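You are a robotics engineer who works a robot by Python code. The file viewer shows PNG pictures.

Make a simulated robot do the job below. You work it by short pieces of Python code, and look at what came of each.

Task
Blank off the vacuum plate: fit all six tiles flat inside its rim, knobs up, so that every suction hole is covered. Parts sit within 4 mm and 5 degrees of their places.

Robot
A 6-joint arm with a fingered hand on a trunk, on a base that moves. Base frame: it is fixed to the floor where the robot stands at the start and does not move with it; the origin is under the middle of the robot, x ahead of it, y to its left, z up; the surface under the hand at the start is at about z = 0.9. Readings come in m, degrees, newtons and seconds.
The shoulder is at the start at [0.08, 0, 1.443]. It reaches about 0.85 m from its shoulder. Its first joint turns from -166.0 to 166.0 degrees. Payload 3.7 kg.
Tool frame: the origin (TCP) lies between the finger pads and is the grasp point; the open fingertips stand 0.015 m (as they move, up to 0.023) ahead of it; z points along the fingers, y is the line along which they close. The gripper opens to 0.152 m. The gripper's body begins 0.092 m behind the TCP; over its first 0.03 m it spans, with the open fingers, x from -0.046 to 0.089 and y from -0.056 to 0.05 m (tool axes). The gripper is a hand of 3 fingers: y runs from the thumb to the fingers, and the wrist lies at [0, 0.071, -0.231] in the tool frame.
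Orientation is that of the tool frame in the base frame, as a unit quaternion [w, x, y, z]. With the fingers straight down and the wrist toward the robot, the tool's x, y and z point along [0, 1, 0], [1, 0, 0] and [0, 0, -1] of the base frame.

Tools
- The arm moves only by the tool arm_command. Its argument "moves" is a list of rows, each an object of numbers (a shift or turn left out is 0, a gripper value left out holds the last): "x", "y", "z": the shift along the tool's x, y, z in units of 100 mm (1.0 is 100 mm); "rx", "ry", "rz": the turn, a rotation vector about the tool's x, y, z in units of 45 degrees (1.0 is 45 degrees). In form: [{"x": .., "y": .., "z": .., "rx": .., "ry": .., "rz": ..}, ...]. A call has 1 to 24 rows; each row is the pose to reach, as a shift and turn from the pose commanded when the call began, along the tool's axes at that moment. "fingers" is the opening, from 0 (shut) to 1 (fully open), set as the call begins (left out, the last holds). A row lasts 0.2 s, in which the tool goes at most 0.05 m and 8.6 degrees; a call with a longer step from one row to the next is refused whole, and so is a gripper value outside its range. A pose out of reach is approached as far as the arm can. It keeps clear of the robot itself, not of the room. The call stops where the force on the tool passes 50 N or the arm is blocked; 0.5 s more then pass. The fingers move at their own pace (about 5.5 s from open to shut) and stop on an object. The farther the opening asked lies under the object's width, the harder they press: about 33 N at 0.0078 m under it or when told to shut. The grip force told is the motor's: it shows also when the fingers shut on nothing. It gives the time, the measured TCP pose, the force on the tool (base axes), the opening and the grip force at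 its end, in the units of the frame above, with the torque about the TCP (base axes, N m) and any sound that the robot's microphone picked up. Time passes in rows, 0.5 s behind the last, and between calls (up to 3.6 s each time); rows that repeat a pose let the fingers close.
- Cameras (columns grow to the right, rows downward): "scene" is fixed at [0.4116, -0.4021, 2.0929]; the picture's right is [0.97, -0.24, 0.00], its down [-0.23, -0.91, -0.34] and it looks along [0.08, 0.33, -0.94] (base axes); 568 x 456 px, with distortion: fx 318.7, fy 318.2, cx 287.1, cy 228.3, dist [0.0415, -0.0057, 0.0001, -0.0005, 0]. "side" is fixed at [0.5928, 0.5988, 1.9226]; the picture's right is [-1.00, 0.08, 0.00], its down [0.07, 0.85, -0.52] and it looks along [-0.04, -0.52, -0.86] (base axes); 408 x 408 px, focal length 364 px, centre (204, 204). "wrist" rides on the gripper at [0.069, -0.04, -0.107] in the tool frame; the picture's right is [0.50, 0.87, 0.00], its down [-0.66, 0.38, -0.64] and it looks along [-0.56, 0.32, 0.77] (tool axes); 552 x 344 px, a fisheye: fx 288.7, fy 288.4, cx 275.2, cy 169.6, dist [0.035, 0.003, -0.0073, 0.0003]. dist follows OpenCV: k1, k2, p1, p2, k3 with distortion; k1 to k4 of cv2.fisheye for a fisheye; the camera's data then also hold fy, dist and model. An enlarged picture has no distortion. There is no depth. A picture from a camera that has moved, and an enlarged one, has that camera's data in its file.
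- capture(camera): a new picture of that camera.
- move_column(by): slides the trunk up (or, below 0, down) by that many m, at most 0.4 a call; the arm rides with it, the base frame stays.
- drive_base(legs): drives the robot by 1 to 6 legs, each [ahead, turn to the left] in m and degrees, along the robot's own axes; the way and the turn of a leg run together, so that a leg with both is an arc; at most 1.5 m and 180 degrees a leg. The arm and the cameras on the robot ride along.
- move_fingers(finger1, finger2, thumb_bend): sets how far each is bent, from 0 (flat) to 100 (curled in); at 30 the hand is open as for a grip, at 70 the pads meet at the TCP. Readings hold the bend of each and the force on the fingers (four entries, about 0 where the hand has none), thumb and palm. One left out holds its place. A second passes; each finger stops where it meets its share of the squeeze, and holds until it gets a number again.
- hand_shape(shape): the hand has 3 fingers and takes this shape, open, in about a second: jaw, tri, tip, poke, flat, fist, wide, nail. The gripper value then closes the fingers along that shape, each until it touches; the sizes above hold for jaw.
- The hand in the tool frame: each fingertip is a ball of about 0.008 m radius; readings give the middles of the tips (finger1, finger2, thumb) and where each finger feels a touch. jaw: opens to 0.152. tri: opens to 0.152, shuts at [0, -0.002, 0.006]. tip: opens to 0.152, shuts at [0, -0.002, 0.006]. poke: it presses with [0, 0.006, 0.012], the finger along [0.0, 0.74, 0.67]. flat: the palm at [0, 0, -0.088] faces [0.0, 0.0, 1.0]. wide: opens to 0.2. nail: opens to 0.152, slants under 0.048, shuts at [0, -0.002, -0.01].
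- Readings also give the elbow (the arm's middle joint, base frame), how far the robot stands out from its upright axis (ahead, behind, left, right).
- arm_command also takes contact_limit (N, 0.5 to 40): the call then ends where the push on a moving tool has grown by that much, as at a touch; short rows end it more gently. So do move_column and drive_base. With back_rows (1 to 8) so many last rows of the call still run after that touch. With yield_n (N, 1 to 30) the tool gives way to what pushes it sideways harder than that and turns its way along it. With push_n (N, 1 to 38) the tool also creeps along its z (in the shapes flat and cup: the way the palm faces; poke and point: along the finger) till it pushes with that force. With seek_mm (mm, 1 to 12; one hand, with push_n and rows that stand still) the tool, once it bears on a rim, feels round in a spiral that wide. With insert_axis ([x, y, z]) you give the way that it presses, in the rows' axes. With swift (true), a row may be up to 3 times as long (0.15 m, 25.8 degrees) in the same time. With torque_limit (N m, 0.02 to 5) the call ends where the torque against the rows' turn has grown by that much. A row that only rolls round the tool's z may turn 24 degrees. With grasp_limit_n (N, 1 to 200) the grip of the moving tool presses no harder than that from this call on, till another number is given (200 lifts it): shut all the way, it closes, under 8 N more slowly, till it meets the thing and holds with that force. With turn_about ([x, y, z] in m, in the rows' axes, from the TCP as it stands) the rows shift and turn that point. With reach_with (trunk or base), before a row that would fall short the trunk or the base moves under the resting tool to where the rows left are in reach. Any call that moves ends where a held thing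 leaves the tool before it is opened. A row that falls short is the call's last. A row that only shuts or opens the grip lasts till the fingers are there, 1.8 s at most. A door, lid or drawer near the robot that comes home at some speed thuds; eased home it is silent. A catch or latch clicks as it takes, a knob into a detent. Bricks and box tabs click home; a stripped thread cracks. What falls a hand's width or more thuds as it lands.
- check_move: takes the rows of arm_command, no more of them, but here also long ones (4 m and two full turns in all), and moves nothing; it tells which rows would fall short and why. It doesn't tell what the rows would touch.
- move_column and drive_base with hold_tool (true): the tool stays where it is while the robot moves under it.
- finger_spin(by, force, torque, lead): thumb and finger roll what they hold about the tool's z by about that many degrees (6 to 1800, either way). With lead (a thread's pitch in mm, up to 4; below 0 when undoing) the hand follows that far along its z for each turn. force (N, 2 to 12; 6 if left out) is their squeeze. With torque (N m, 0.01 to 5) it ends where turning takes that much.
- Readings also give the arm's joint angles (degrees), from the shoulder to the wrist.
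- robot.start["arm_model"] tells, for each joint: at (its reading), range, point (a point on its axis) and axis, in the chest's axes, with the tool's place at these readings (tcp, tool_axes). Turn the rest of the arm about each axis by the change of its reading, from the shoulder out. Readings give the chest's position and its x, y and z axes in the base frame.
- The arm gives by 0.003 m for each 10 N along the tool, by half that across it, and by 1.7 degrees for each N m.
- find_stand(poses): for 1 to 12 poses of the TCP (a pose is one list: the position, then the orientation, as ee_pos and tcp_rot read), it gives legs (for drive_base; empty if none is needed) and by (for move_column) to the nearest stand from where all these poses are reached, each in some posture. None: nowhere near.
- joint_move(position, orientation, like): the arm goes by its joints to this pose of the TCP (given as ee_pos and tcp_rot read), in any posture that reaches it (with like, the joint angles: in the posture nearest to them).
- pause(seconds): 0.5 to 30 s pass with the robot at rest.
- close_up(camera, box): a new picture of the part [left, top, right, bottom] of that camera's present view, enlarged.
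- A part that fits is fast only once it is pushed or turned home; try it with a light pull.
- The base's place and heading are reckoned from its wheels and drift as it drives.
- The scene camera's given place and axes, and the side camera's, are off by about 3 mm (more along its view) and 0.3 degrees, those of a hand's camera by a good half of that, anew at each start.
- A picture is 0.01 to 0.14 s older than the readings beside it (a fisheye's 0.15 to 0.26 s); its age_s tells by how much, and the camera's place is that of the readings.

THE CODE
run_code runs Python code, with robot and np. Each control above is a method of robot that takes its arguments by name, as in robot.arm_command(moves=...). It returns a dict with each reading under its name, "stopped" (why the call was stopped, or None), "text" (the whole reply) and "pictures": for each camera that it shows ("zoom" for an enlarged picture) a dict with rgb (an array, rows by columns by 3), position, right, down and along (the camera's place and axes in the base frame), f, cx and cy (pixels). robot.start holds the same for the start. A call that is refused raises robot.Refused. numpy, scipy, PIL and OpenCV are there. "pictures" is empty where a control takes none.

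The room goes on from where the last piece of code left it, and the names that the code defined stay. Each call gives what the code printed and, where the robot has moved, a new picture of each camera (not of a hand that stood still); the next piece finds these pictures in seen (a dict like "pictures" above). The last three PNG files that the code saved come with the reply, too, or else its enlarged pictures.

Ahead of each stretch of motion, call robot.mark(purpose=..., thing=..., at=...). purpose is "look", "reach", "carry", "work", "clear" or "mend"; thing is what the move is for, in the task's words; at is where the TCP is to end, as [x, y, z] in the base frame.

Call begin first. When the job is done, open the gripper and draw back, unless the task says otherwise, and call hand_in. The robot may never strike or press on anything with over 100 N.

Request:
begin()

```text
The code runs in /workdir/runs/start0.
time_s: 0.0
ee_pos: [0.3801, -0.3468, 0.9228]
tcp_rot: [0.0, 0.707, 0.707, 0.001]
contact_force: [0.0, 0.4, -0.3]
wrist_torque: [0.0, -0.05, 0.01]
opening: 0.1516
gripper_force: 0.0
shape: jaw
bend: [30.0, 30.0, 30.0]
finger forces: [0.0, 0.0, 0.0, 0.0, 0.1, 0.0]
fingertips: [[0.0729, 0.042, 0.0061], [-0.0724, 0.0419, 0.0056], [-0.0001, -0.0839, 0.0065]]
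joint angles: [43.2, 40.5, 0.0, 45.7, -28.9, -114.6, -48.7]
elbow: [0.2628, -0.1701, 1.205]
trunk travel left (down, up): [-0.803, 0.037]
robot x, y, heading: [0.0005, -0.0006, 0.1]
stands out: [0.512, 0.268, 0.304, 0.432]
chest position: [0.0006, -0.0004, 1.4424]
chest axes: [[1.0, 0.0, 0.0], [0.0, 1.0, 0.0001], [0.0, -0.0001, 1.0]]
at 0 s; pictures: scene, wrist, side
```

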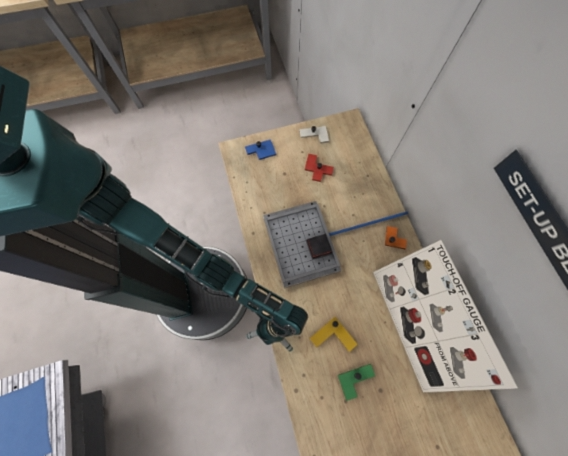

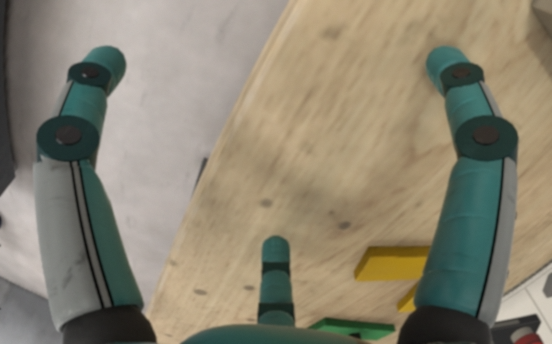

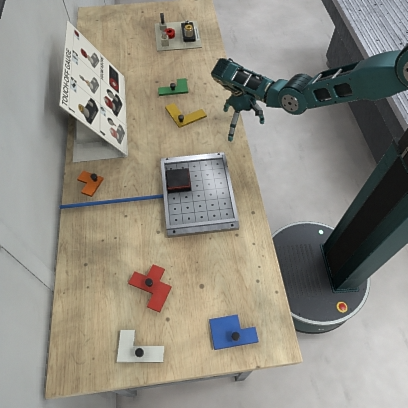

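```python
from PIL import Image
import cv2, json
print(robot.start.keys())
print(robot.start['text'])
print(robot.start['arm_model'])
for k,p in robot.start['pictures'].items():
    print(k,{a:b for a,b in p.items() if a!='rgb'})
Z={}
def zoom(cam,box,name):
    r=robot.close_up(camera=cam,box=box)
    p=r['pictures']['zoom']
    Z[name]=p
    Image.fromarray(p['rgb']).save(name+'.png')
    print(name,p['rgb'].shape,{a:b for a,b in p.items() if a!='rgb'})
    return p
zoom('side',[150,143,250,243],'side_plate')
zoom('scene',[255,195,355,295],'scene_plate')
```

```text
dict_keys(['stopped', 'text', 'time_s', 'ee_pos', 'tcp_rot', 'contact_force', 'wrist_torque', 'opening', 'gripper_force', 'shape', 'bend', 'finger forces', 'fingertips', 'joint angles', 'elbow', 'trunk travel left (down, up)', 'robot x, y, heading', 'stands out', 'chest position', 'chest axes', 'pictures', 'arm_model'])
time_s: 0.0
ee_pos: [0.3801, -0.3468, 0.9228]
tcp_rot: [0.0, 0.707, 0.707, 0.001]
contact_force: [0.0, 0.4, -0.3]
wrist_torque: [0.0, -0.05, 0.01]
opening: 0.1516
gripper_force: 0.0
shape: jaw
bend: [30.0, 30.0, 30.0]
finger forces: [0.0, 0.0, 0.0, 0.0, 0.1, 0.0]
fingertips: [[0.0729, 0.042, 0.0061], [-0.0724, 0.0419, 0.0056], [-0.0001, -0.0839, 0.0065]]
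joint angles: [43.2, 40.5, 0.0, 45.7, -28.9, -114.6, -48.7]
elbow: [0.2628, -0.1701, 1.205]
trunk travel left (down, up): [-0.803, 0.037]
robot x, y, heading: [0.0005, -0.0006, 0.1]
stands out: [0.512, 0.268, 0.304, 0.432]
chest position: [0.0006, -0.0004, 1.4424]
chest axes: [[1.0, 0.0, 0.0], [0.0, 1.0, 0.0001], [0.0, -0.0001, 1.0]]
{'at': [43.18, 40.5, 0.0, 45.67, -28.93, -114.62, -48.68], 'range': [[-164.0, 164.0], [-66.0, 124.0], [0.0, 0.0], [2.0, 147.0], [-164.0, 164.0], [-115.0, 55.0], [-172.0, 172.0]], 'point': [[0.08, 0.0002, 0.0983], [0.08, 0.0002, 0.0001], [0.1285, -0.0453, -0.0778], [0.2611, -0.1698, -0.2367], [0.3203, -0.2254, -0.2772], [0.4498, -0.3469, -0.2891], [0.4048, -0.3469, -0.3427]], 'axis': [[0.0, -0.0001, -1.0], [-0.6843, -0.7292, 0.0001], [0.0, 0.0, 0.0], [-0.6843, -0.7292, 0.0001], [0.7276, -0.6828, -0.0666], [-0.5753, -0.6602, 0.4828], [-0.6427, -0.0001, -0.7661]], 'slides': [False, False, False, False, False, False, False], 'tcp': [0.3791, -0.3469, -0.5196], 'tool_axes': [[0.0, 1.0, -0.0001], [1.0, 0.0, 0.0001], [0.0001, -0.0001, -1.0]]}
scene {'position': array([ 0.4116, -0.4021,  2.0929]), 'right': array([ 0.9696, -0.2447,  0.    ]), 'down': array([-0.2301, -0.9114, -0.3411]), 'along': array([ 0.0835,  0.3307, -0.94  ]), 'f': 318.7, 'cx': 287.1, 'cy': 228.3, 'fy': 318.2, 'dist': array([ 0.0415, -0.0057,  0.0001, -0.0005,  0.    ]), 'model': 'radial', 'age_s': 0.05}
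wrist {'position': array([ 0.3391, -0.2787,  1.0301]), 'right': array([0.8655, 0.5009, 0.0009]), 'down': array([ 0.3827, -0.6625,  0.6438]), 'along': array([ 0.3231, -0.5569, -0.7652]), 'f': 288.7, 'cx': 275.2, 'cy': 169.6, 'fy': 288.4, 'dist': array([ 0.035 ,  0.003 , -0.0073,  0.0003]), 'model': 'fisheye', 'age_s': 0.184}
side {'position': array([0.5928, 0.5988, 1.9226]), 'right': array([-0.9966,  0.0819,  0.    ]), 'down': array([ 0.07  ,  0.8523, -0.5184]), 'along': array([-0.0425, -0.5166, -0.8551]), 'f': 363.9, 'cx': 204.0, 'cy': 204.0, 'age_s': 0.032}
side_plate (408, 408, 3) {'position': array([0.5928, 0.5988, 1.9226]), 'right': array([-0.9966,  0.0819,  0.    ]), 'down': array([ 0.07  ,  0.8523, -0.5184]), 'along': array([-0.0425, -0.5166, -0.8551]), 'f': 1484.6, 'cx': 220.3, 'cy': 248.9, 'age_s': 0.032}
scene_plate (453, 568, 3) {'position': array([ 0.4116, -0.4021,  2.0929]), 'right': array([ 0.9696, -0.2447,  0.    ]), 'down': array([-0.2301, -0.9114, -0.3411]), 'along': array([ 0.0835,  0.3307, -0.94  ]), 'f': 1444.4, 'cx': 203.1, 'cy': 150.8, 'age_s': 0.05}
at 0 s; pictures: side_plate.png, scene_plate.png
```

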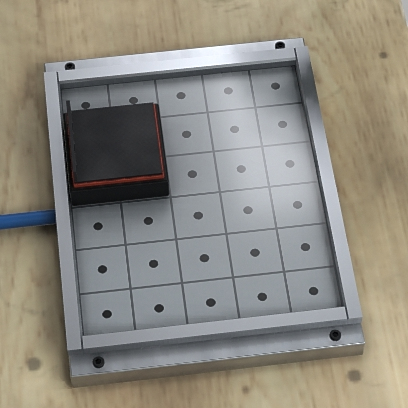

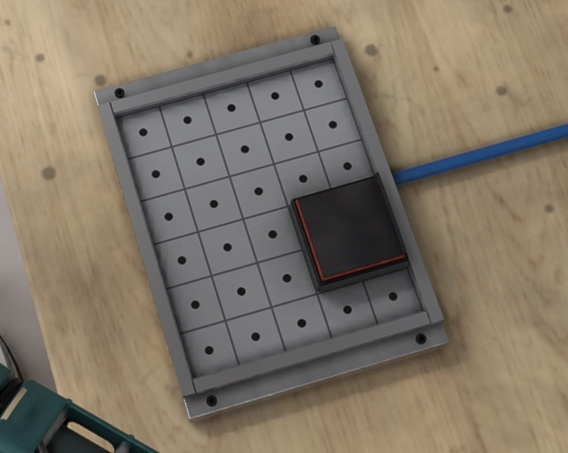

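```python
def up(name,s=2):
    im=Image.fromarray(Z[name]['rgb']); im=im.resize((im.width*s,im.height*s),Image.BICUBIC); im.save(name+'.png')
boxes={'blue':(233,332),'white':(140,346),'red':(150,288),'orange':(90,183),'yellow':(186,115),'green':(174,87)}
for k,(u,v) in boxes.items():
    zoom('side',[u-34,v-34,u+34,v+34],'side_'+k)
ims=[Z['side_'+k]['rgb'] for k in boxes]
Image.fromarray(np.vstack([np.hstack(ims[:3]),np.hstack(ims[3:])])).save('side_all.png')
b2={'blue':(261,149),'white':(314,133),'red':(319,167),'orange':(395,238),'yellow':(334,335),'green':(356,381)}
for k,(u,v) in b2.items():
    zoom('scene',[u-47,v-38,u+47,v+38],'scene_'+k)
ims=[Z['scene_'+k]['rgb'] for k in b2]
Image.fromarray(np.vstack([np.hstack(ims[:3]),np.hstack(ims[3:])])).save('scene_all.png')
Image.open('side_all.png').save('side_all.png')
```

```text
side_blue (408, 408, 3) {'position': array([0.5928, 0.5988, 1.9226]), 'right': array([-0.9966,  0.0819,  0.    ]), 'down': array([ 0.07  ,  0.8523, -0.5184]), 'along': array([-0.0425, -0.5166, -0.8551]), 'f': 2183.2, 'cx': 30.0, 'cy': -564.0, 'age_s': 0.032}
side_white (408, 408, 3) {'position': array([0.5928, 0.5988, 1.9226]), 'right': array([-0.9966,  0.0819,  0.    ]), 'down': array([ 0.07  ,  0.8523, -0.5184]), 'along': array([-0.0425, -0.5166, -0.8551]), 'f': 2183.2, 'cx': 588.0, 'cy': -648.0, 'age_s': 0.032}
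side_red (408, 408, 3) {'position': array([0.5928, 0.5988, 1.9226]), 'right': array([-0.9966,  0.0819,  0.    ]), 'down': array([ 0.07  ,  0.8523, -0.5184]), 'along': array([-0.0425, -0.5166, -0.8551]), 'f': 2183.2, 'cx': 528.0, 'cy': -300.0, 'age_s': 0.032}
side_orange (408, 408, 3) {'position': array([0.5928, 0.5988, 1.9226]), 'right': array([-0.9966,  0.0819,  0.    ]), 'down': array([ 0.07  ,  0.8523, -0.5184]), 'along': array([-0.0425, -0.5166, -0.8551]), 'f': 2183.2, 'cx': 888.0, 'cy': 330.0, 'age_s': 0.032}
side_yellow (408, 408, 3) {'position': array([0.5928, 0.5988, 1.9226]), 'right': array([-0.9966,  0.0819,  0.    ]), 'down': array([ 0.07  ,  0.8523, -0.5184]), 'along': array([-0.0425, -0.5166, -0.8551]), 'f': 2183.2, 'cx': 312.0, 'cy': 738.0, 'age_s': 0.032}
side_green (408, 408, 3) {'position': array([0.5928, 0.5988, 1.9226]), 'right': array([-0.9966,  0.0819,  0.    ]), 'down': array([ 0.07  ,  0.8523, -0.5184]), 'along': array([-0.0425, -0.5166, -0.8551]), 'f': 2183.2, 'cx': 384.0, 'cy': 906.0, 'age_s': 0.032}
scene_blue (453, 568, 3) {'position': array([ 0.4116, -0.4021,  2.0929]), 'right': array([ 0.9696, -0.2447,  0.    ]), 'down': array([-0.2301, -0.9114, -0.3411]), 'along': array([ 0.0835,  0.3307, -0.94  ]), 'f': 1909.7, 'cx': 439.6, 'cy': 699.9, 'age_s': 0.05}
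scene_white (453, 568, 3) {'position': array([ 0.4116, -0.4021,  2.0929]), 'right': array([ 0.9696, -0.2447,  0.    ]), 'down': array([-0.2301, -0.9114, -0.3411]), 'along': array([ 0.0835,  0.3307, -0.94  ]), 'f': 1915.8, 'cx': 122.9, 'cy': 796.8, 'age_s': 0.05}
scene_red (453, 568, 3) {'position': array([ 0.4116, -0.4021,  2.0929]), 'right': array([ 0.9696, -0.2447,  0.    ]), 'down': array([-0.2301, -0.9114, -0.3411]), 'along': array([ 0.0835,  0.3307, -0.94  ]), 'f': 1905.8, 'cx': 93.8, 'cy': 592.1, 'age_s': 0.05}
scene_orange (453, 568, 3) {'position': array([ 0.4116, -0.4021,  2.0929]), 'right': array([ 0.9696, -0.2447,  0.    ]), 'down': array([-0.2301, -0.9114, -0.3411]), 'along': array([ 0.0835,  0.3307, -0.94  ]), 'f': 1899.8, 'cx': -354.8, 'cy': 168.7, 'age_s': 0.05}
scene_yellow (453, 568, 3) {'position': array([ 0.4116, -0.4021,  2.0929]), 'right': array([ 0.9696, -0.2447,  0.    ]), 'down': array([-0.2301, -0.9114, -0.3411]), 'along': array([ 0.0835,  0.3307, -0.94  ]), 'f': 1917.8, 'cx': 3.1, 'cy': -411.8, 'age_s': 0.05}
scene_green (453, 568, 3) {'position': array([ 0.4116, -0.4021,  2.0929]), 'right': array([ 0.9696, -0.2447,  0.    ]), 'down': array([-0.2301, -0.9114, -0.3411]), 'along': array([ 0.0835,  0.3307, -0.94  ]), 'f': 1936.1, 'cx': -130.5, 'cy': -691.1, 'age_s': 0.05}
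at 0 s; pictures: scene_green.png, scene_all.png, side_all.png
```

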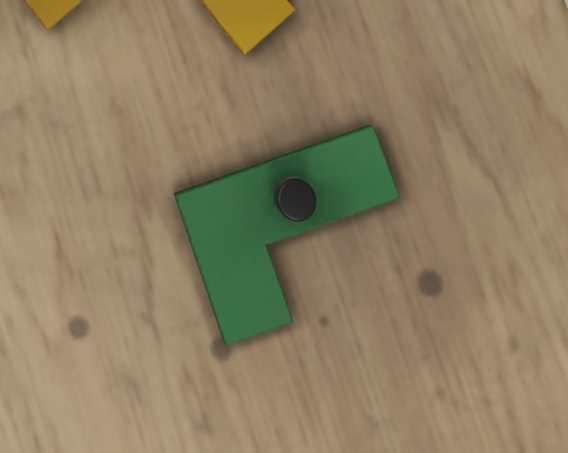

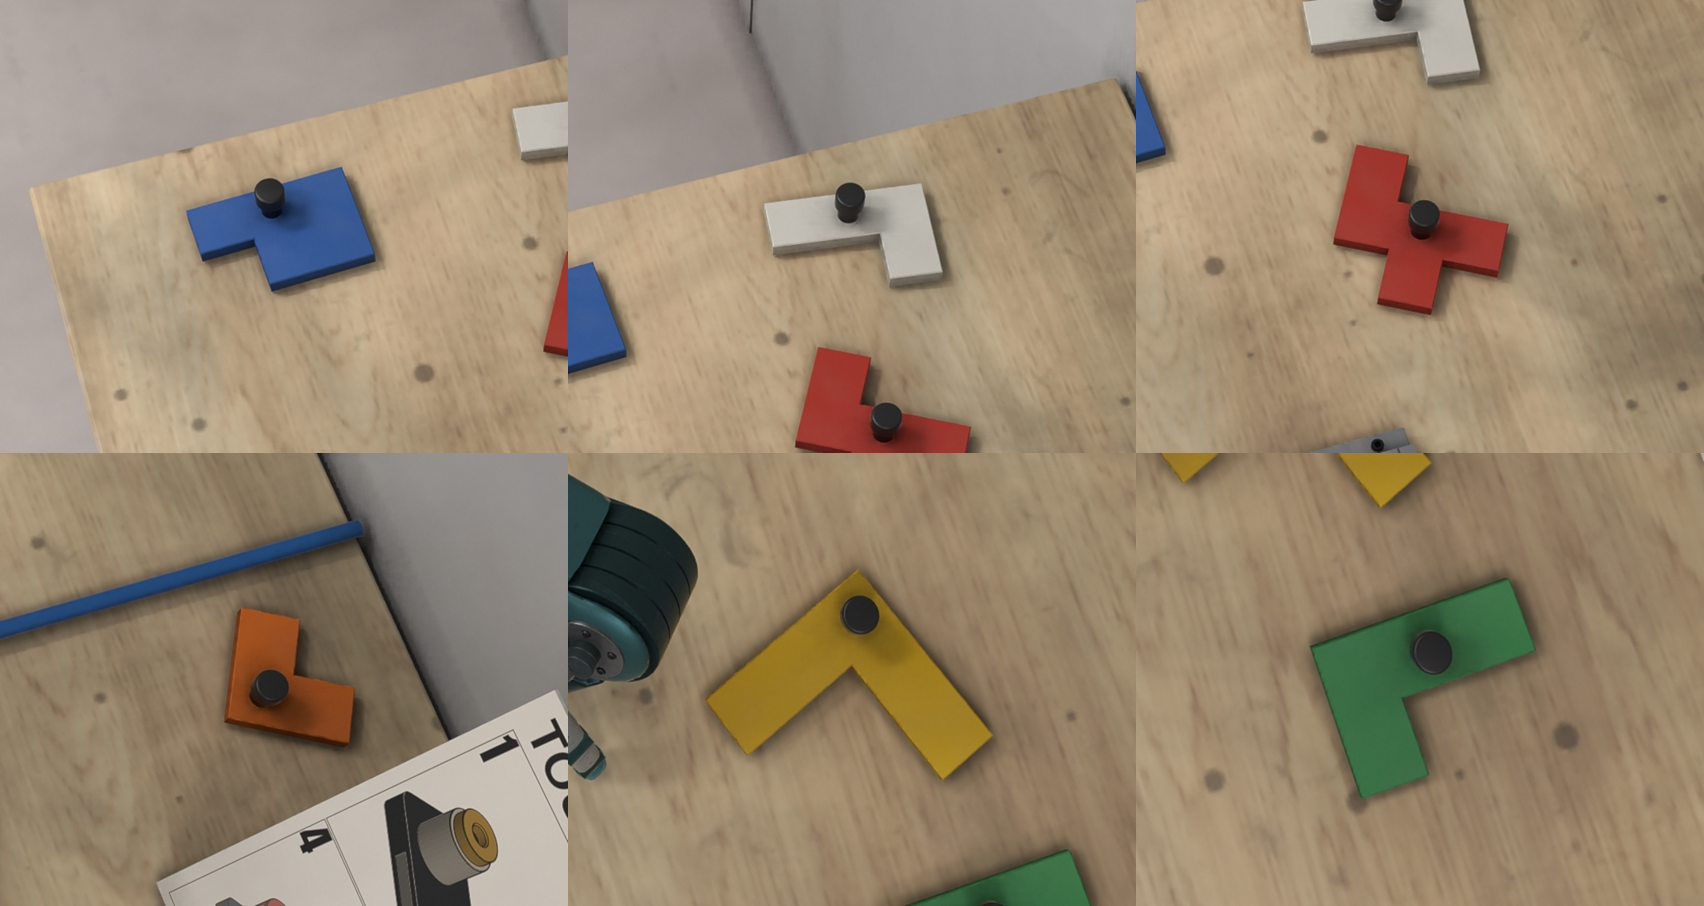

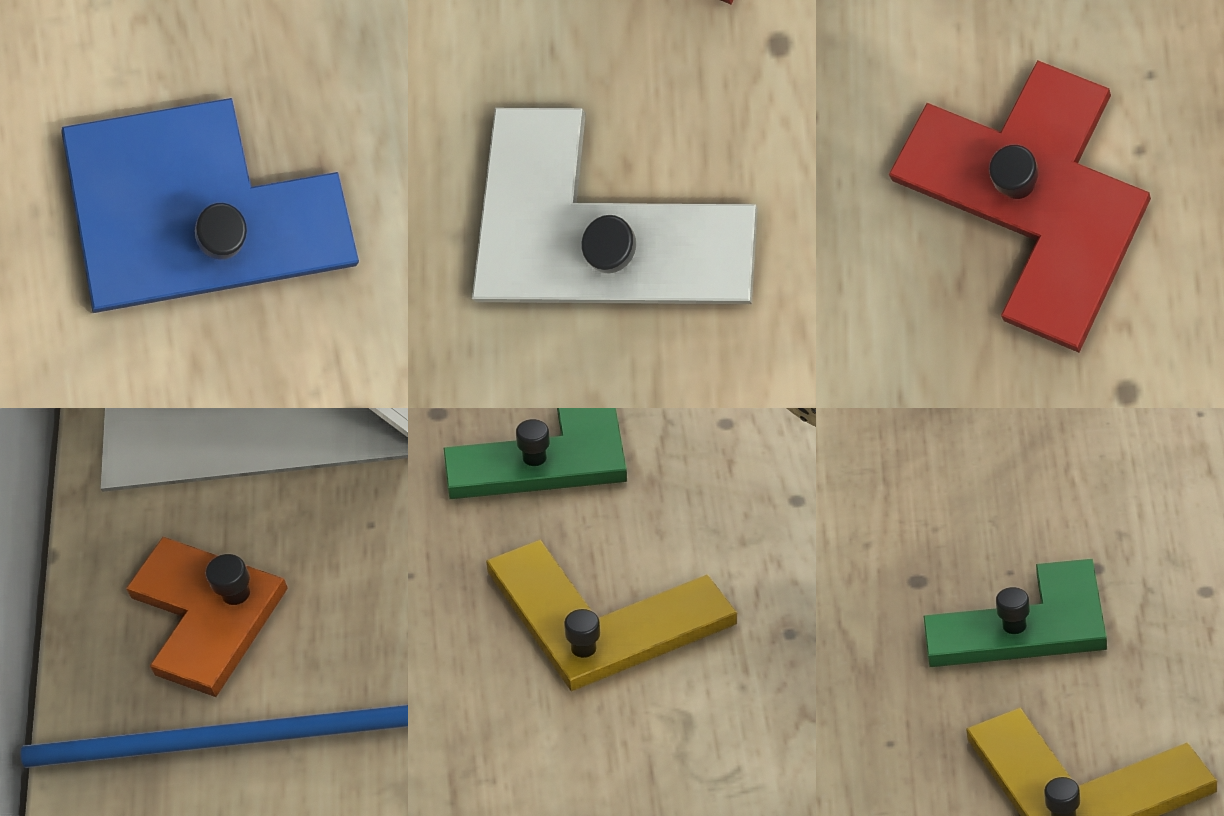

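```python
from scipy.optimize import least_squares
from scipy.spatial.transform import Rotation as Rot
from scipy import ndimage as ndi
np.set_printoptions(precision=4,suppress=True,linewidth=160)
def Rm(p): 
    M=np.array([p['right'],p['down'],p['along']],float)
    u,s,vt=np.linalg.svd(M); return u@vt
def ray(p,uv):
    uv=np.array(uv,float).reshape(-1,2)
    K=np.array([[p['f'],0,p['cx']],[0,p.get('fy',p['f']),p['cy']],[0,0,1]])
    if p.get('model')=='fisheye':
        n=cv2.fisheye.undistortPoints(uv.reshape(-1,1,2),K,np.array(p['dist'],float)).reshape(-1,2)
    elif p.get('dist') is not None:
        n=cv2.undistortPoints(uv.reshape(-1,1,2),K,np.array(p['dist'],float)).reshape(-1,2)
    else:
        n=(uv-[p['cx'],p['cy']])/[K[0,0],K[1,1]]
    d=np.c_[n,np.ones(len(n))]@Rm(p)
    return d/np.linalg.norm(d,axis=1,keepdims=True)
def proj(p,X):
    X=np.array(X,float).reshape(-1,3)
    c=(X-p['position'])@Rm(p).T
    f=np.array([p['f'],p.get('fy',p['f'])]); c0=np.array([p['cx'],p['cy']])
    if p.get('model')=='fisheye':
        r=np.hypot(c[:,0],c[:,1]); th=np.arctan2(r,c[:,2]); k=p['dist']
        td=th*(1+k[0]*th**2+k[1]*th**4+k[2]*th**6+k[3]*th**8)
        return c[:,:2]/np.maximum(r,1e-9)[:,None]*td[:,None]*f+c0
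    n=c[:,:2]/c[:,2:]
    if p.get('dist') is not None:
        k1,k2,p1,p2,k3=p['dist']; r2=(n**2).sum(1); x,y=n.T
        s=1+k1*r2+k2*r2**2+k3*r2**3
        n=np.c_[x*s+2*p1*x*y+p2*(r2+2*x*x), y*s+p1*(r2+2*y*y)+2*p2*x*y]
    return n*f+c0
def onz(p,uv,z):
    d=ray(p,uv); t=(z-p['position'][2])/d[:,2]
    return p['position']+d*t[:,None]
def tri(obs):
    A=np.zeros((3,3));b=np.zeros(3)
    for p,uv in obs:
        d=ray(p,uv)[0]; M=np.eye(3)-np.outer(d,d); A+=M; b+=M@p['position']
    X=np.linalg.solve(A,b)
    e=[np.linalg.norm(np.cross(X-p['position'],ray(p,uv)[0])) for p,uv in obs]
    return X,sum(e)
def blob(p,uv,r=8):
    g=p['rgb'].astype(float).mean(2)
    u,v=uv
    for _ in range(3):
        u0,v0=int(round(u)),int(round(v))
        w=g[v0-r:v0+r+1,u0-r:u0+r+1]
        bg=np.median(w); m=np.clip(bg-w-0.25*(bg-w.min()),0,None)
        yy,xx=np.mgrid[v0-r:v0+r+1,u0-r:u0+r+1]
        u,v=(m*xx).sum()/m.sum(),(m*yy).sum()/m.sum()
    return np.array([u+.5,v+.5])
# holes: i along +x (0..4), j along +y (0..5)
Hs=cv2.getPerspectiveTransform(np.float32([[0,0],[4,0],[0,5],[4,5]]),np.float32([[275,86],[85,105],[313,291],[107,314]]))
Hc=cv2.getPerspectiveTransform(np.float32([[0,0],[4,0],[0,5],[4,5]]),np.float32([[209,350],[393,296],[143,132],[318,84]]))
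holes={}
for i in range(5):
    for j in range(6):
        if i>=3 and j<=2: continue
        a=cv2.perspectiveTransform(np.float32([[[i,j]]]),Hs)[0,0]; b=cv2.perspectiveTransform(np.float32([[[i,j]]]),Hc)[0,0]
        a=blob(Z['side_plate'],a); b=blob(Z['scene_plate'],b)
        X,e=tri([(Z['side_plate'],a),(Z['scene_plate'],b)])
        holes[i,j]=(a,b,X); print(i,j,X,round(e,4))
def R2(a): return np.array([[np.cos(a),-np.sin(a)],[np.sin(a),np.cos(a)]])
ij=np.array(list(holes)); XX=np.array([h[2] for h in holes.values()])
s=least_squares(lambda q:((ij*q[3])@R2(q[2]).T+q[:2]-XX[:,:2]).ravel(),[.5,0,0,.04])
print(s.x,np.degrees(s.x[2]),np.abs(s.fun).max(),XX[:,2].mean())
kn={'blue':((221,229),(269,190)),'white':((199,242),(282,195)),'red':((196,169),(288,212)),'orange':((227,162),(271,233)),'yellow':((174,213),(292,161)),'green':((196,190),(297,200))}
for k,(a,b) in kn.items():
    print(k,tri([(Z['side_'+k],a),(Z['scene_'+k],b)]))
```

```text
0 0 [ 0.4805 -0.161   0.9225] 0.0057
0 1 [ 0.4787 -0.1211  0.9229] 0.0055
0 2 [ 0.4771 -0.0812  0.9224] 0.0054
0 3 [ 0.4753 -0.0412  0.922 ] 0.0052
0 4 [ 0.4736 -0.0014  0.9221] 0.005
0 5 [0.4718 0.0387 0.9219] 0.0048
1 0 [ 0.5207 -0.1594  0.9226] 0.0062
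1 1 [ 0.519  -0.1193  0.9222] 0.0061
1 2 [ 0.5172 -0.0795  0.9221] 0.0058
1 3 [ 0.5155 -0.0395  0.9218] 0.0055
1 4 [0.5136 0.0004 0.9218] 0.0052
1 5 [0.5118 0.0404 0.9216] 0.0049
2 0 [ 0.5606 -0.1576  0.9223] 0.0063
2 1 [ 0.5589 -0.1176  0.9221] 0.0061
2 2 [ 0.5571 -0.0778  0.9219] 0.0058
2 3 [ 0.5554 -0.0377  0.9218] 0.0056
2 4 [0.5536 0.0021 0.9217] 0.0053
2 5 [0.5518 0.0422 0.9214] 0.0051
3 3 [ 0.5953 -0.0361  0.9217] 0.0057
3 4 [0.5936 0.0038 0.9213] 0.0055
3 5 [0.5918 0.0439 0.9213] 0.0052
4 3 [ 0.6354 -0.0343  0.9214] 0.0059
4 4 [0.6337 0.0056 0.9213] 0.0056
4 5 [0.6319 0.0456 0.9211] 0.0054
[ 0.4806 -0.1611  0.0433  0.04  ] 2.481190615602384 0.00018521811164956548 0.9218701365404632
blue (array([0.4926, 0.41  , 0.9355]), np.float64(0.0031749997037227836))
white (array([0.7426, 0.4287, 0.9333]), np.float64(0.003988910359716378))
red (array([0.7172, 0.2455, 0.9344]), np.float64(0.004927056594784153))
orange (array([ 0.8965, -0.1353,  0.9348]), np.float64(0.007532729091182298))
yellow (array([ 0.5938, -0.3787,  0.9389]), np.float64(0.00809805843732797))
green (array([ 0.6177, -0.5531,  0.9387]), np.float64(0.008858530381792368))
at 0 s; pictures: none, as the robot has not moved
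```

```python
cs={'blue':[(62,127),(232,98),(251,186),(338,172),(358,262),(92,309)],
'white':[(87,108),(174,108),(165,203),(347,205),(343,300),(64,298)],
'red':[(221,60),(294,89),(259,161),(334,193),(264,349),(186,316),(222,235),(74,175),(110,103),(186,133)],
'orange':[(163,129),(286,171),(216,279),(151,257),(186,204),(128,183)],
'yellow':[(79,152),(132,132),(182,218),(301,167),(329,204),(163,271)],
'green':[(108,208),(226,195),(221,156),(276,151),(290,229),(112,246)]}
for k,c in cs.items():
    P=onz(Z['side_'+k],c,0.91)
    print(k,P[:,:2].round(4).tolist(), np.linalg.norm(P-np.roll(P,-1,0),axis=1))
zoom('side',[205,70,285,150],'side_hand'); up('side_hand')
zoom('scene',[230,285,324,361],'scene_hand'); up('scene_hand')
zoom('side',[40,10,210,180],'side_sign'); up('side_sign')
```

```text
blue [[0.5581, 0.3547], [0.4793, 0.3481], [0.4759, 0.3875], [0.436, 0.3847], [0.4332, 0.4236], [0.552, 0.4334]] [0.0791 0.0396 0.04   0.039  0.1193 0.079 ]
white [[0.7988, 0.3636], [0.7599, 0.3668], [0.7632, 0.407], [0.6836, 0.4143], [0.6863, 0.4528], [0.8057, 0.4422]] [0.039  0.0403 0.0799 0.0386 0.1199 0.0789]
red [[0.7104, 0.1815], [0.6749, 0.1996], [0.6926, 0.2348], [0.6573, 0.2536], [0.692, 0.3247], [0.7277, 0.3066], [0.7107, 0.2696], [0.7811, 0.2345], [0.7645, 0.1994], [0.7276, 0.2178]] [0.0398 0.0394 0.0401 0.0792 0.04   0.0406 0.0787 0.0388 0.0412 0.0402]
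orange [[0.9465, -0.1816], [0.8743, -0.1461], [0.9083, -0.0759], [0.9453, -0.0935], [0.9289, -0.1278], [0.9628, -0.145]] [0.0805 0.0779 0.0409 0.038  0.038  0.0401]
yellow [[0.6566, -0.4677], [0.6216, -0.4831], [0.5931, -0.4039], [0.5143, -0.4425], [0.4991, -0.4084], [0.6072, -0.3597]] [0.0382 0.0842 0.0877 0.0373 0.1185 0.1187]
green [[0.6826, -0.5754], [0.6029, -0.5817], [0.6046, -0.6209], [0.5667, -0.6229], [0.5618, -0.5451], [0.6805, -0.5386]] [0.0799 0.0392 0.0379 0.0779 0.119  0.037 ]
side_hand (408, 408, 3) {'position': array([0.5928, 0.5988, 1.9226]), 'right': array([-0.9966,  0.0819,  0.    ]), 'down': array([ 0.07  ,  0.8523, -0.5184]), 'along': array([-0.0425, -0.5166, -0.8551]), 'f': 1855.8, 'cx': -5.1, 'cy': 683.4, 'age_s': 0.032}
scene_hand (453, 568, 3) {'position': array([ 0.4116, -0.4021,  2.0929]), 'right': array([ 0.9696, -0.2447,  0.    ]), 'down': array([-0.2301, -0.9114, -0.3411]), 'along': array([ 0.0835,  0.3307, -0.94  ]), 'f': 1917.8, 'cx': 344.4, 'cy': -340.9, 'age_s': 0.05}
side_sign (408, 408, 3) {'position': array([0.5928, 0.5988, 1.9226]), 'right': array([-0.9966,  0.0819,  0.    ]), 'down': array([ 0.07  ,  0.8523, -0.5184]), 'along': array([-0.0425, -0.5166, -0.8551]), 'f': 873.3, 'cx': 393.6, 'cy': 465.6, 'age_s': 0.032}
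at 0 s; pictures: side_hand.png, scene_hand.png, side_sign.png
```

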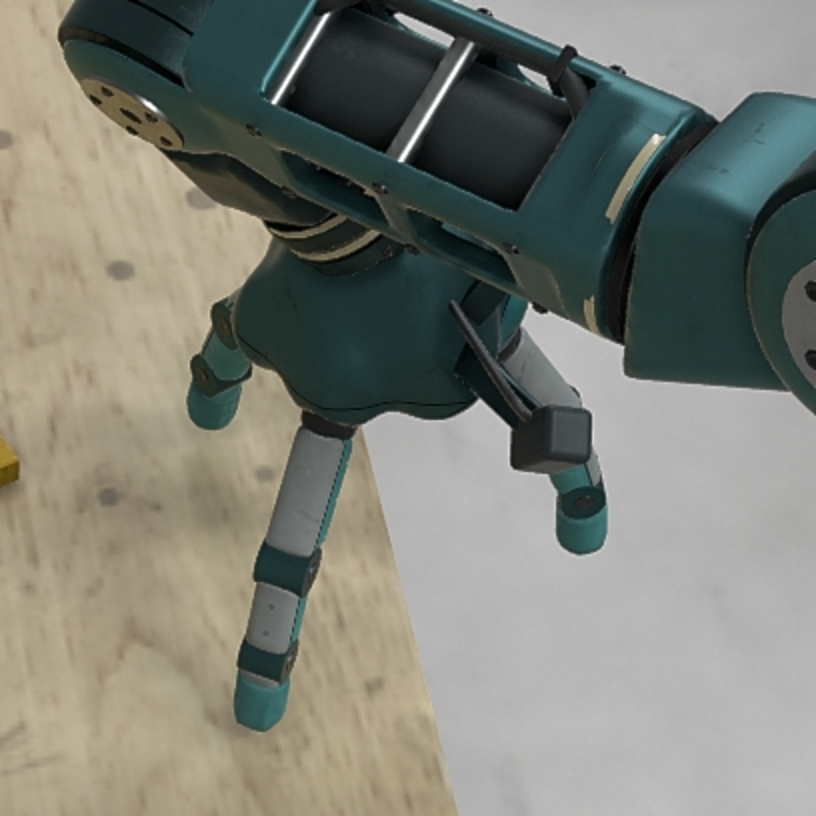

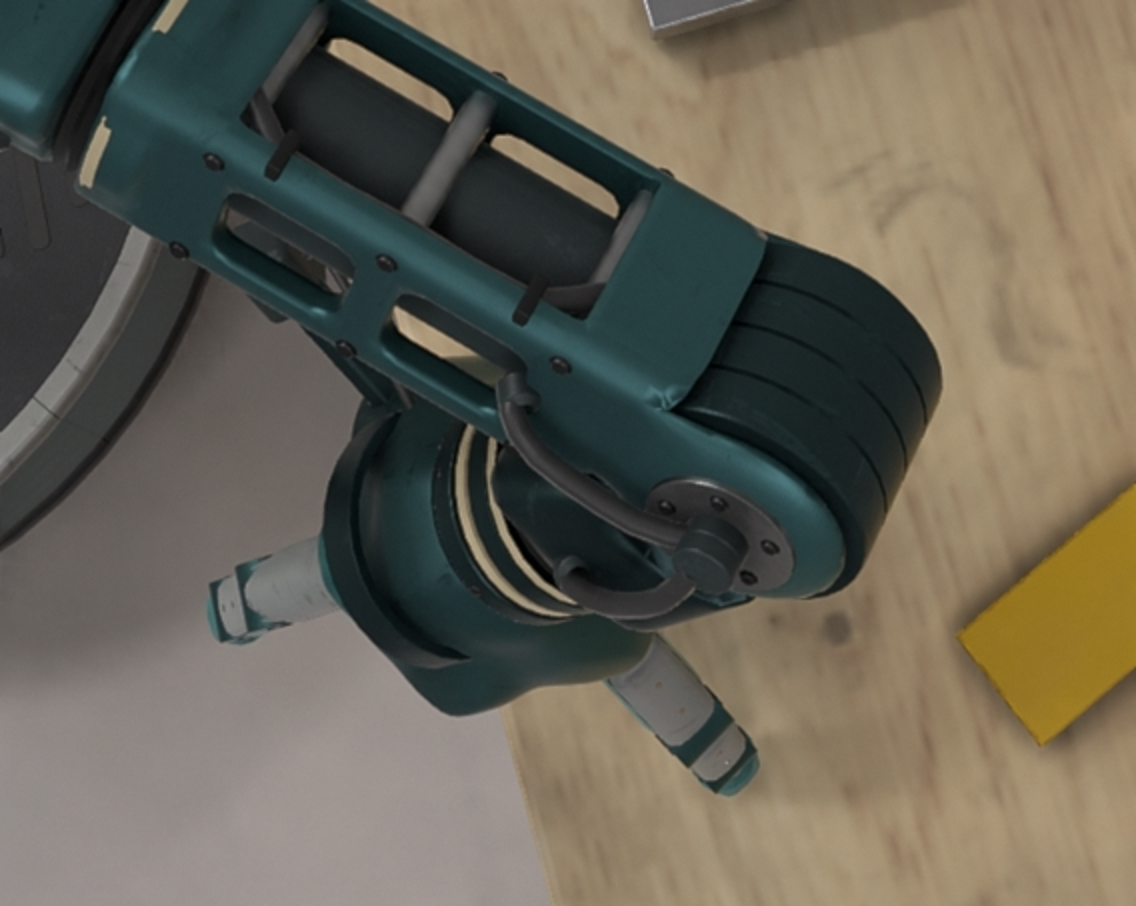

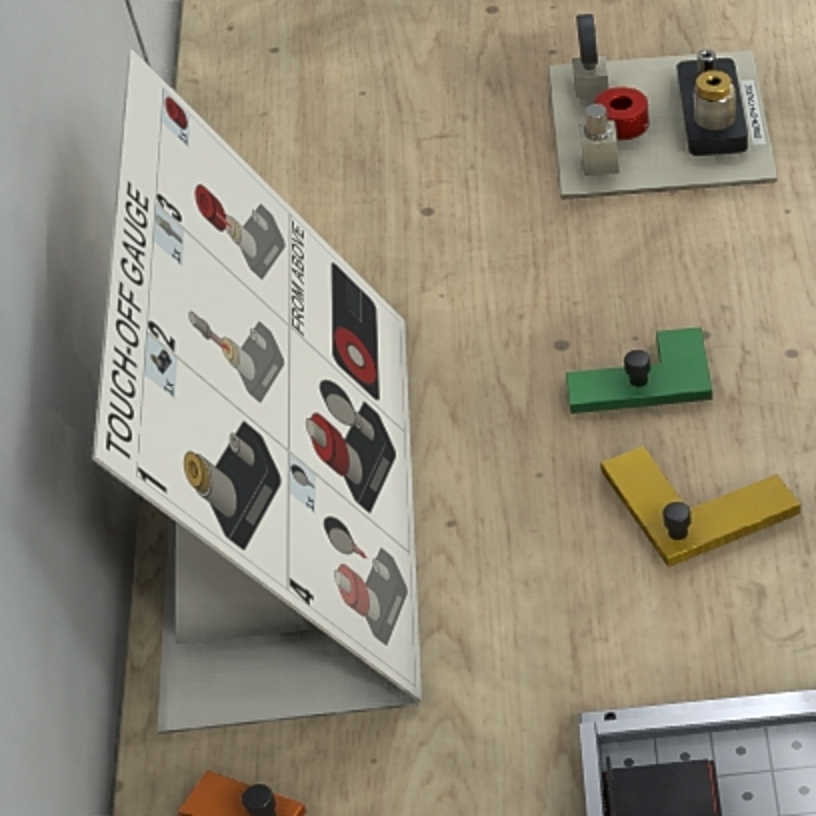

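```python
S=robot.start['pictures']
def q2R(q): return Rot.from_quat([q[1],q[2],q[3],q[0]]).as_matrix()
def R2q(R): q=Rot.from_matrix(R).as_quat(); return [q[3],q[0],q[1],q[2]]
for n,a,b in [('sign near bottom',(421/2,701/2),(373,272)),('near top',(93/2,458/2),(442,240)),('far top',(131/2,50/2),(517,389)),('far bottom',(404/2,320/2),(424,392))]:
    print(n,tri([(Z['side_sign'],a),(S['scene'],b)]))
print('table corners',onz(S['side'],[(46,397),(302,361),(78,8),(214,0)],.9),onz(S['scene'],[(219,142),(359,108),(298,455),(521,455)],.9))
for n,a,b in [('wp top x-y+',(163,174),(297,197)),('wp top x+y+',(76,181),(377,176)),('wp top x-y-',(155,102),(323,275)),('wp top x+y-',(70,111),(404,254)),
 ('rim out x-y+',(358,316),(111,108)),('rim out x+y+',(68,350),(344,40)),('rim out x-y-',(309,50),(181,394)),('rim out x+y-',(44,72),(443,318)),('rim in x-y-',(295,61),(192,381)),('rim in x+y+',(82,337),(333,52))]:
    print(n,tri([(Z['side_plate'],a),(Z['scene_plate'],b)]))
R0=q2R(robot.start['tcp_rot']); p0=np.array(robot.start['ee_pos'])
tips=np.array(robot.start['fingertips'])@R0.T+p0
print(tips)
print(proj(Z['side_hand'],tips)*2, proj(Z['scene_hand'],tips)*2, proj(S['wrist'],tips))
zoom('side',[160,158,200,198],'side_wp'); up('side_wp')
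zoom('scene',[295,225,351,270],'scene_wp'); up('scene_wp')
zoom('side',[170,106,196,132],'side_knob'); up('side_knob')
```

```text
sign near bottom (array([ 0.7916, -0.2338,  0.9069]), np.float64(0.008390121316182646))
near top (array([ 0.9442, -0.2269,  1.1642]), np.float64(0.006710876643799282))
far top (array([ 0.9656, -0.6462,  1.1631]), np.float64(0.011977473250047745))
far bottom (array([ 0.8168, -0.6516,  0.9093]), np.float64(0.008066608113732011))
table corners [[ 0.9795  0.5082  0.9   ]
 [ 0.3267  0.4785  0.9   ]
 [ 1.0631 -1.1839  0.9   ]
 [ 0.3951 -1.1984  0.9   ]] [[ 0.3265  0.4824  0.9   ]
 [ 0.9802  0.5057  0.9   ]
 [ 0.3665 -0.7207  0.9   ]
 [ 1.0344 -0.8799  0.9   ]]
wp top x-y+ (array([ 0.5813, -0.0597,  0.9518]), np.float64(0.005432034959065508))
wp top x+y+ (array([ 0.6504, -0.0583,  0.9524]), np.float64(0.004387764087613033))
wp top x-y- (array([ 0.5836, -0.1296,  0.9533]), np.float64(0.005017420920425609))
wp top x+y- (array([ 0.6531, -0.1281,  0.9507]), np.float64(0.004603929550270636))
rim out x-y+ (array([0.4455, 0.0659, 0.9281]), np.float64(0.003668552328644289))
rim out x+y+ (array([0.6629, 0.0778, 0.9284]), np.float64(0.0038582970364870513))
rim out x-y- (array([ 0.4493, -0.1915,  0.9299]), np.float64(0.005649820756365214))
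rim out x+y- (array([ 0.6735, -0.1838,  0.9324]), np.float64(0.007323769264436049))
rim in x-y- (array([ 0.4613, -0.183 ,  0.9268]), np.float64(0.007141300903156537))
rim in x+y+ (array([0.6511, 0.0685, 0.9296]), np.float64(0.005754318617034396))
[[ 0.4221 -0.2739  0.9169]
 [ 0.422  -0.4192  0.9172]
 [ 0.2962 -0.3469  0.9162]]
[[267.4754 706.8754]
 [221.1213 411.9362]
 [584.2645 535.3948]] [[618.0366 259.3292]
 [738.538  761.994 ]
 [257.3424 617.4287]] [[441.8299  70.1065]
 [277.0944 246.4182]
 [114.3219  69.2289]]
side_wp (408, 408, 3) {'position': array([0.5928, 0.5988, 1.9226]), 'right': array([-0.9966,  0.0819,  0.    ]), 'down': array([ 0.07  ,  0.8523, -0.5184]), 'along': array([-0.0425, -0.5166, -0.8551]), 'f': 3711.5, 'cx': 448.8, 'cy': 469.2, 'age_s': 0.032}
scene_wp (453, 568, 3) {'position': array([ 0.4116, -0.4021,  2.0929]), 'right': array([ 0.9696, -0.2447,  0.    ]), 'down': array([-0.2301, -0.9114, -0.3411]), 'along': array([ 0.0835,  0.3307, -0.94  ]), 'f': 3203.1, 'cx': -76.6, 'cy': 33.3, 'age_s': 0.05}
side_knob (408, 408, 3) {'position': array([0.5928, 0.5988, 1.9226]), 'right': array([-0.9966,  0.0819,  0.    ]), 'down': array([ 0.07  ,  0.8523, -0.5184]), 'along': array([-0.0425, -0.5166, -0.8551]), 'f': 5710.0, 'cx': 533.5, 'cy': 1537.8, 'age_s': 0.032}
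at 0 s; pictures: side_wp.png, scene_wp.png, side_knob.png
```

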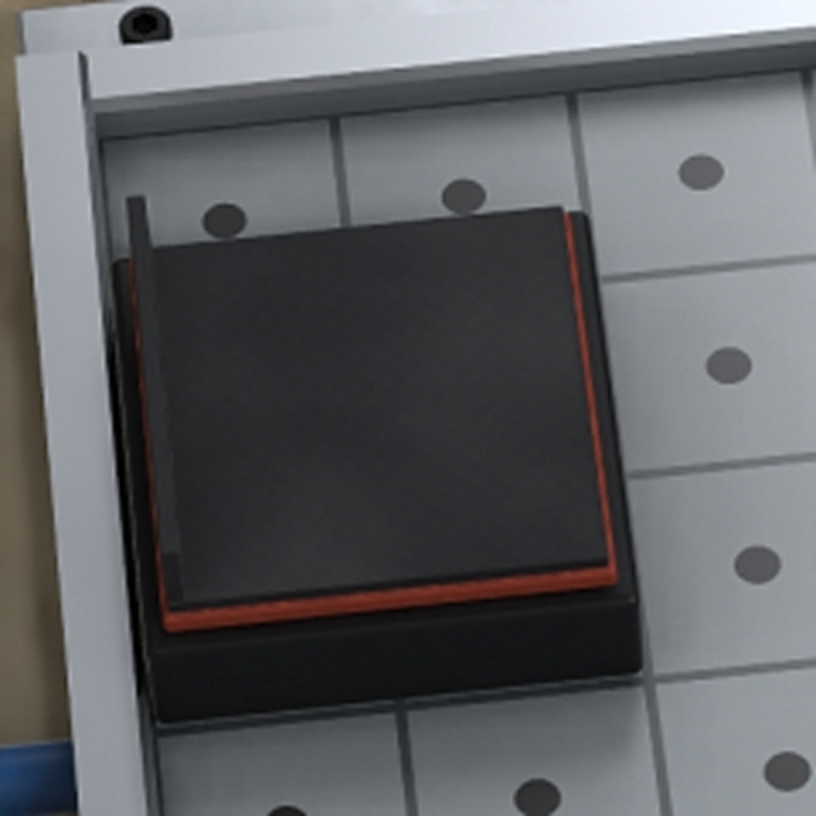

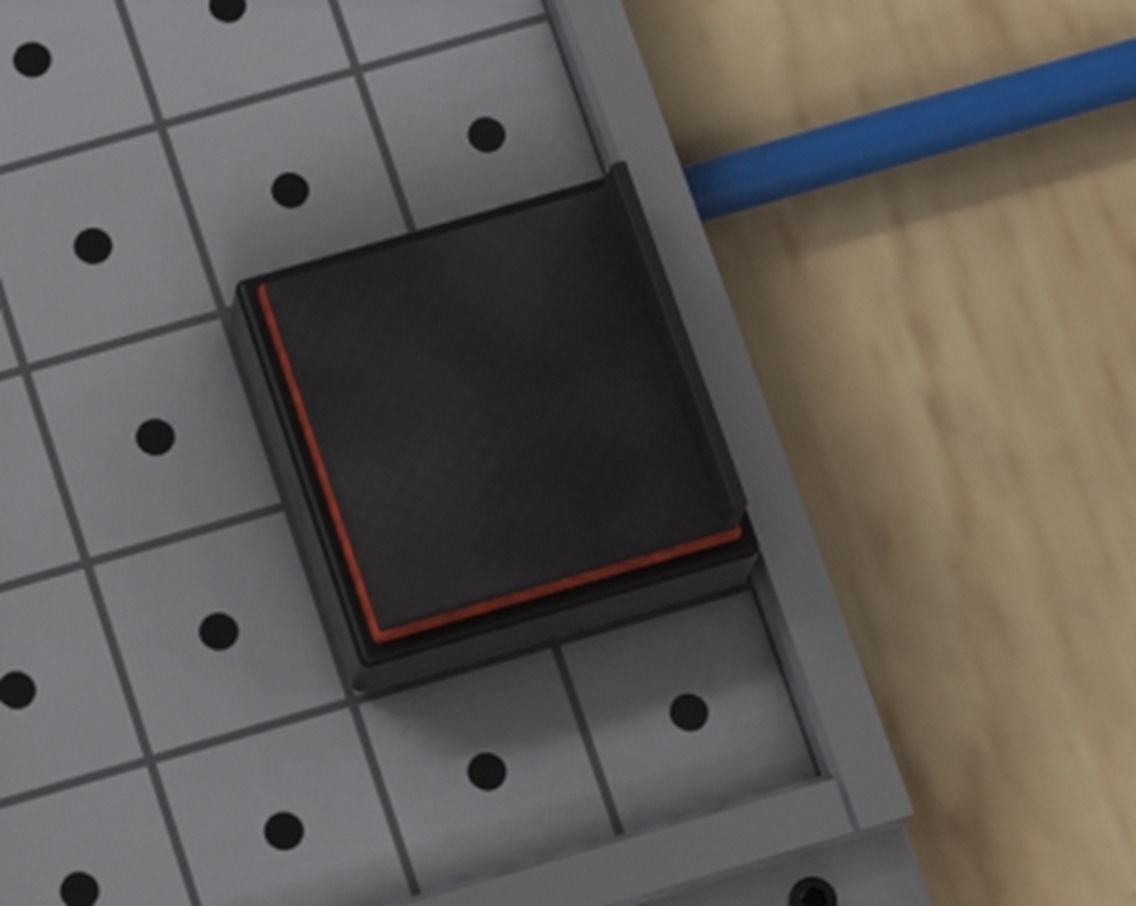

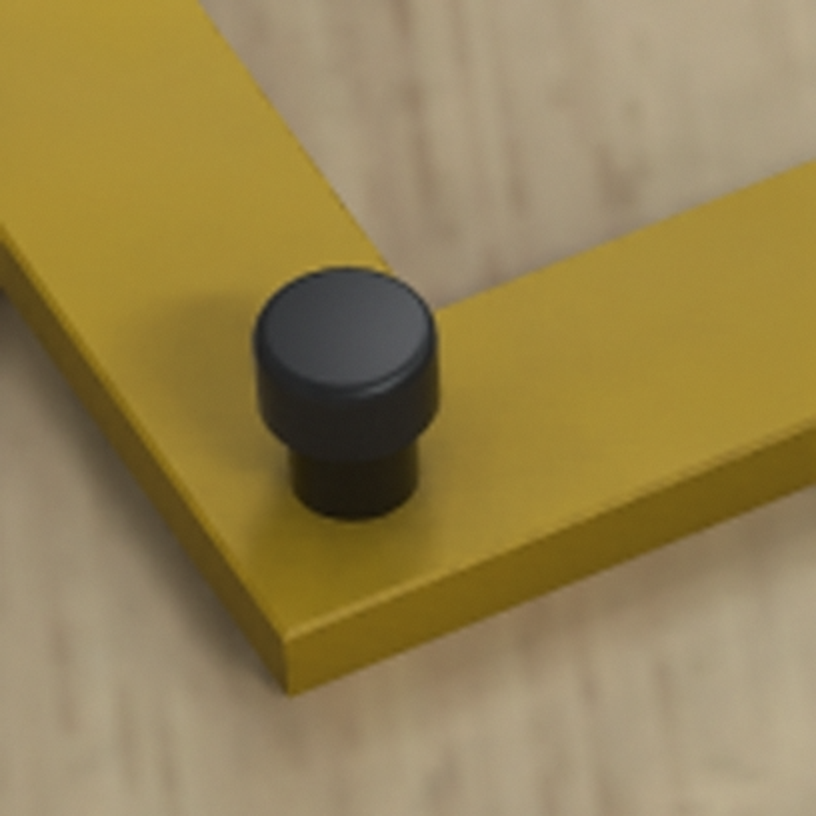

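```python
# tile cells in tile frame, knob cell at (0,0); yaw as lying
T={'blue':dict(cells=[(0,0),(-1,0),(1,0),(0,-1),(1,-1)],xy=[0.4935,0.409],yaw=4.7),
'white':dict(cells=[(0,0),(-1,0),(1,0),(1,-1)],xy=[0.744,0.428],yaw=-5.0),
'red':dict(cells=[(0,0),(1,0),(0,-1),(-1,0),(-1,1)],xy=[0.719,0.244],yaw=-26.5),
'orange':dict(cells=[(0,0),(1,0),(0,1)],xy=[0.901,-0.137],yaw=-26),
'yellow':dict(cells=[(0,0),(-1,0),(-2,0),(0,-1),(0,-2)],xy=[0.597,-0.385],yaw=24.4),
'green':dict(cells=[(0,0),(1,0),(-1,0),(-1,-1)],xy=[0.622,-0.561],yaw=3.3)}
free={(i,j) for i in range(5) for j in range(6)}-{(3,1),(3,2),(4,1),(4,2)}
def rot(c,k):
    for _ in range(k%4): c=(-c[1],c[0])
    return c
sols=[]
def solve(fr,left,acc):
    if not fr: sols.append(dict(acc)); return
    c0=min(fr)
    for n in left:
        for k in range(4):
            cs_=[rot(c,k) for c in T[n]['cells']]
            for a in cs_:
                o=(c0[0]-a[0],c0[1]-a[1]); s={(o[0]+c[0],o[1]+c[1]) for c in cs_}
                if s<=fr: solve(fr-s,[m for m in left if m!=n],acc+[(n,(o,k,s))])
solve(free,list(T),[])
for s in sols:
    print({n:(v[0],v[1],round((2.48+90*v[1]-T[n]['yaw']+180)%360-180)) for n,v in s.items()})
    for j in range(5,-1,-1):
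        print(' '.join(next(((n[0].upper() if v[0]==(i,j) else n[0]) for n,v in s.items() if (i,j) in v[2]),'#') for i in range(5)))
AM=robot.start['arm_model']
at=np.radians(AM['at']); PT=np.array(AM['point']); AX=np.array(AM['axis']); RG=np.radians(AM['range'])
def rodr(a,t):
    a=a/np.linalg.norm(a); K=np.array([[0,-a[2],a[1]],[a[2],0,-a[0]],[-a[1],a[0],0]]); return np.eye(3)+np.sin(t)*K+(1-np.cos(t))*K@K
def fk(q,all=False):
    R=np.eye(3); t=np.zeros(3); pts=[]; axs=[]
    for i in range(7):
        pts.append(R@PT[i]+t); axs.append(R@AX[i])
        if i==2: continue
        Ri=rodr(AX[i],q[i]-at[i]); t=t+R@(PT[i]-Ri@PT[i]); R=R@Ri
    p=R@np.array(AM['tcp'])+t; Rt=R@np.array(AM['tool_axes']).T
    return (p,Rt,np.array(pts),np.array(axs)) if all else (p,Rt)
print(fk(np.zeros(7),True))
RD=np.array([[0,1,0],[1,0,0],[0,0,-1.]])
def Ry(yaw): return rodr(np.array([0,0,1.]),np.radians(yaw))@RD
def ik(p,R,q0,n=60):
    q=q0.copy()
    for _ in range(n):
        pp,RR,pts,axs=fk(q,True)
        e=np.r_[p-pp,0.3*Rot.from_matrix(R@RR.T).as_rotvec()]
        if np.linalg.norm(e)<1e-5: break
        J=np.vstack([np.cross(axs,pp-pts).T,0.3*axs.T])
        dq=np.linalg.solve(J.T@J+1e-5*np.eye(7),J.T@e)
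        q=q+dq*min(1,0.3/np.abs(dq).max())
    return q,np.linalg.norm(e)
```

```text
{'orange': ((0, 0), 0, 28), 'red': ((1, 2), 0, 29), 'blue': ((1, 4), 2, 178), 'green': ((2, 3), 2, 179), 'white': ((3, 0), 2, -173), 'yellow': ((4, 5), 0, -22)}
b b y y Y
b B b g y
r g G g y
r R r # #
o r w # #
O o w W w
(array([ 0.1741,  0.0001, -0.825 ]), array([[-0.0001,  0.7659,  0.6429],
       [ 1.    ,  0.    ,  0.    ],
       [ 0.    ,  0.6429, -0.7659]]), array([[ 0.08  ,  0.0002,  0.0983],
       [ 0.08  ,  0.0002,  0.0001],
       [ 0.08  ,  0.0002, -0.1023],
       [ 0.1151,  0.0001, -0.3413],
       [ 0.0801,  0.0001, -0.425 ],
       [ 0.0801,  0.0001, -0.603 ],
       [ 0.08  ,  0.0001, -0.673 ]]), array([[ 0.    , -0.0001, -1.    ],
       [-0.    , -1.    ,  0.0001],
       [ 0.    ,  0.    ,  0.    ],
       [-0.    , -1.    ,  0.0001],
       [ 0.0001, -0.0001, -1.    ],
       [ 0.0001, -1.    ,  0.0001],
       [ 0.0002, -0.    , -1.    ]]))
at 0 s; pictures: none, as the robot has not moved
```

```python
zoom('side',[90,228,270,408],'side_leg'); up('side_leg')
zoom('side',[250,190,408,348],'side_base'); up('side_base')
zoom('wrist',[130,110,290,240],'wrist_leg'); up('wrist_leg')
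def pose(xy,z,yaw): return [float(xy[0]),float(xy[1]),z]+[float(v) for v in R2q(Ry(yaw))]
for n in T:
    r=robot.find_stand(poses=[pose(T[n]['xy'],0.93,180)])
    print(n,r['text'])
r=robot.find_stand(poses=[pose(T[n]['xy'],0.93,180) for n in T]); print(r['text'])
```

```text
side_leg (408, 408, 3) {'position': array([0.5928, 0.5988, 1.9226]), 'right': array([-0.9966,  0.0819,  0.    ]), 'down': array([ 0.07  ,  0.8523, -0.5184]), 'along': array([-0.0425, -0.5166, -0.8551]), 'f': 824.8, 'cx': 258.4, 'cy': -54.4, 'age_s': 0.032}
side_base (408, 408, 3) {'position': array([0.5928, 0.5988, 1.9226]), 'right': array([-0.9966,  0.0819,  0.    ]), 'down': array([ 0.07  ,  0.8523, -0.5184]), 'along': array([-0.0425, -0.5166, -0.8551]), 'f': 939.6, 'cx': -118.8, 'cy': 36.2, 'age_s': 0.032}
wrist_leg (552, 552, 3) {'position': array([ 0.3391, -0.2787,  1.0301]), 'right': array([0.8655, 0.5009, 0.0009]), 'down': array([ 0.3827, -0.6625,  0.6438]), 'along': array([ 0.3231, -0.5569, -0.7652]), 'f': 908.5, 'cx': 504.3, 'cy': 256.5, 'age_s': 0.184}
blue legs: [[0.0, 45.0], [0.1061, 0.0], [0.0, -45.0]]
by: -0.1
white legs: [[0.0, 63.4], [0.8385, 0.0], [0.0, -63.4]]
by: 0.0
red legs: [[0.0, 63.4], [0.1677, 0.0], [0.0, -63.4]]
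by: -0.3
orange legs: None
by: None
yellow legs: [[0.0, -63.4], [0.1677, 0.0], [0.0, 63.4]]
by: -0.1
green legs: [[0.0, -76.0], [0.3092, 0.0], [0.0, 76.0]]
by: -0.2
legs: None
by: None
at 0 s; pictures: scene, wrist, side, side_leg.png, side_base.png, wrist_leg.png
```

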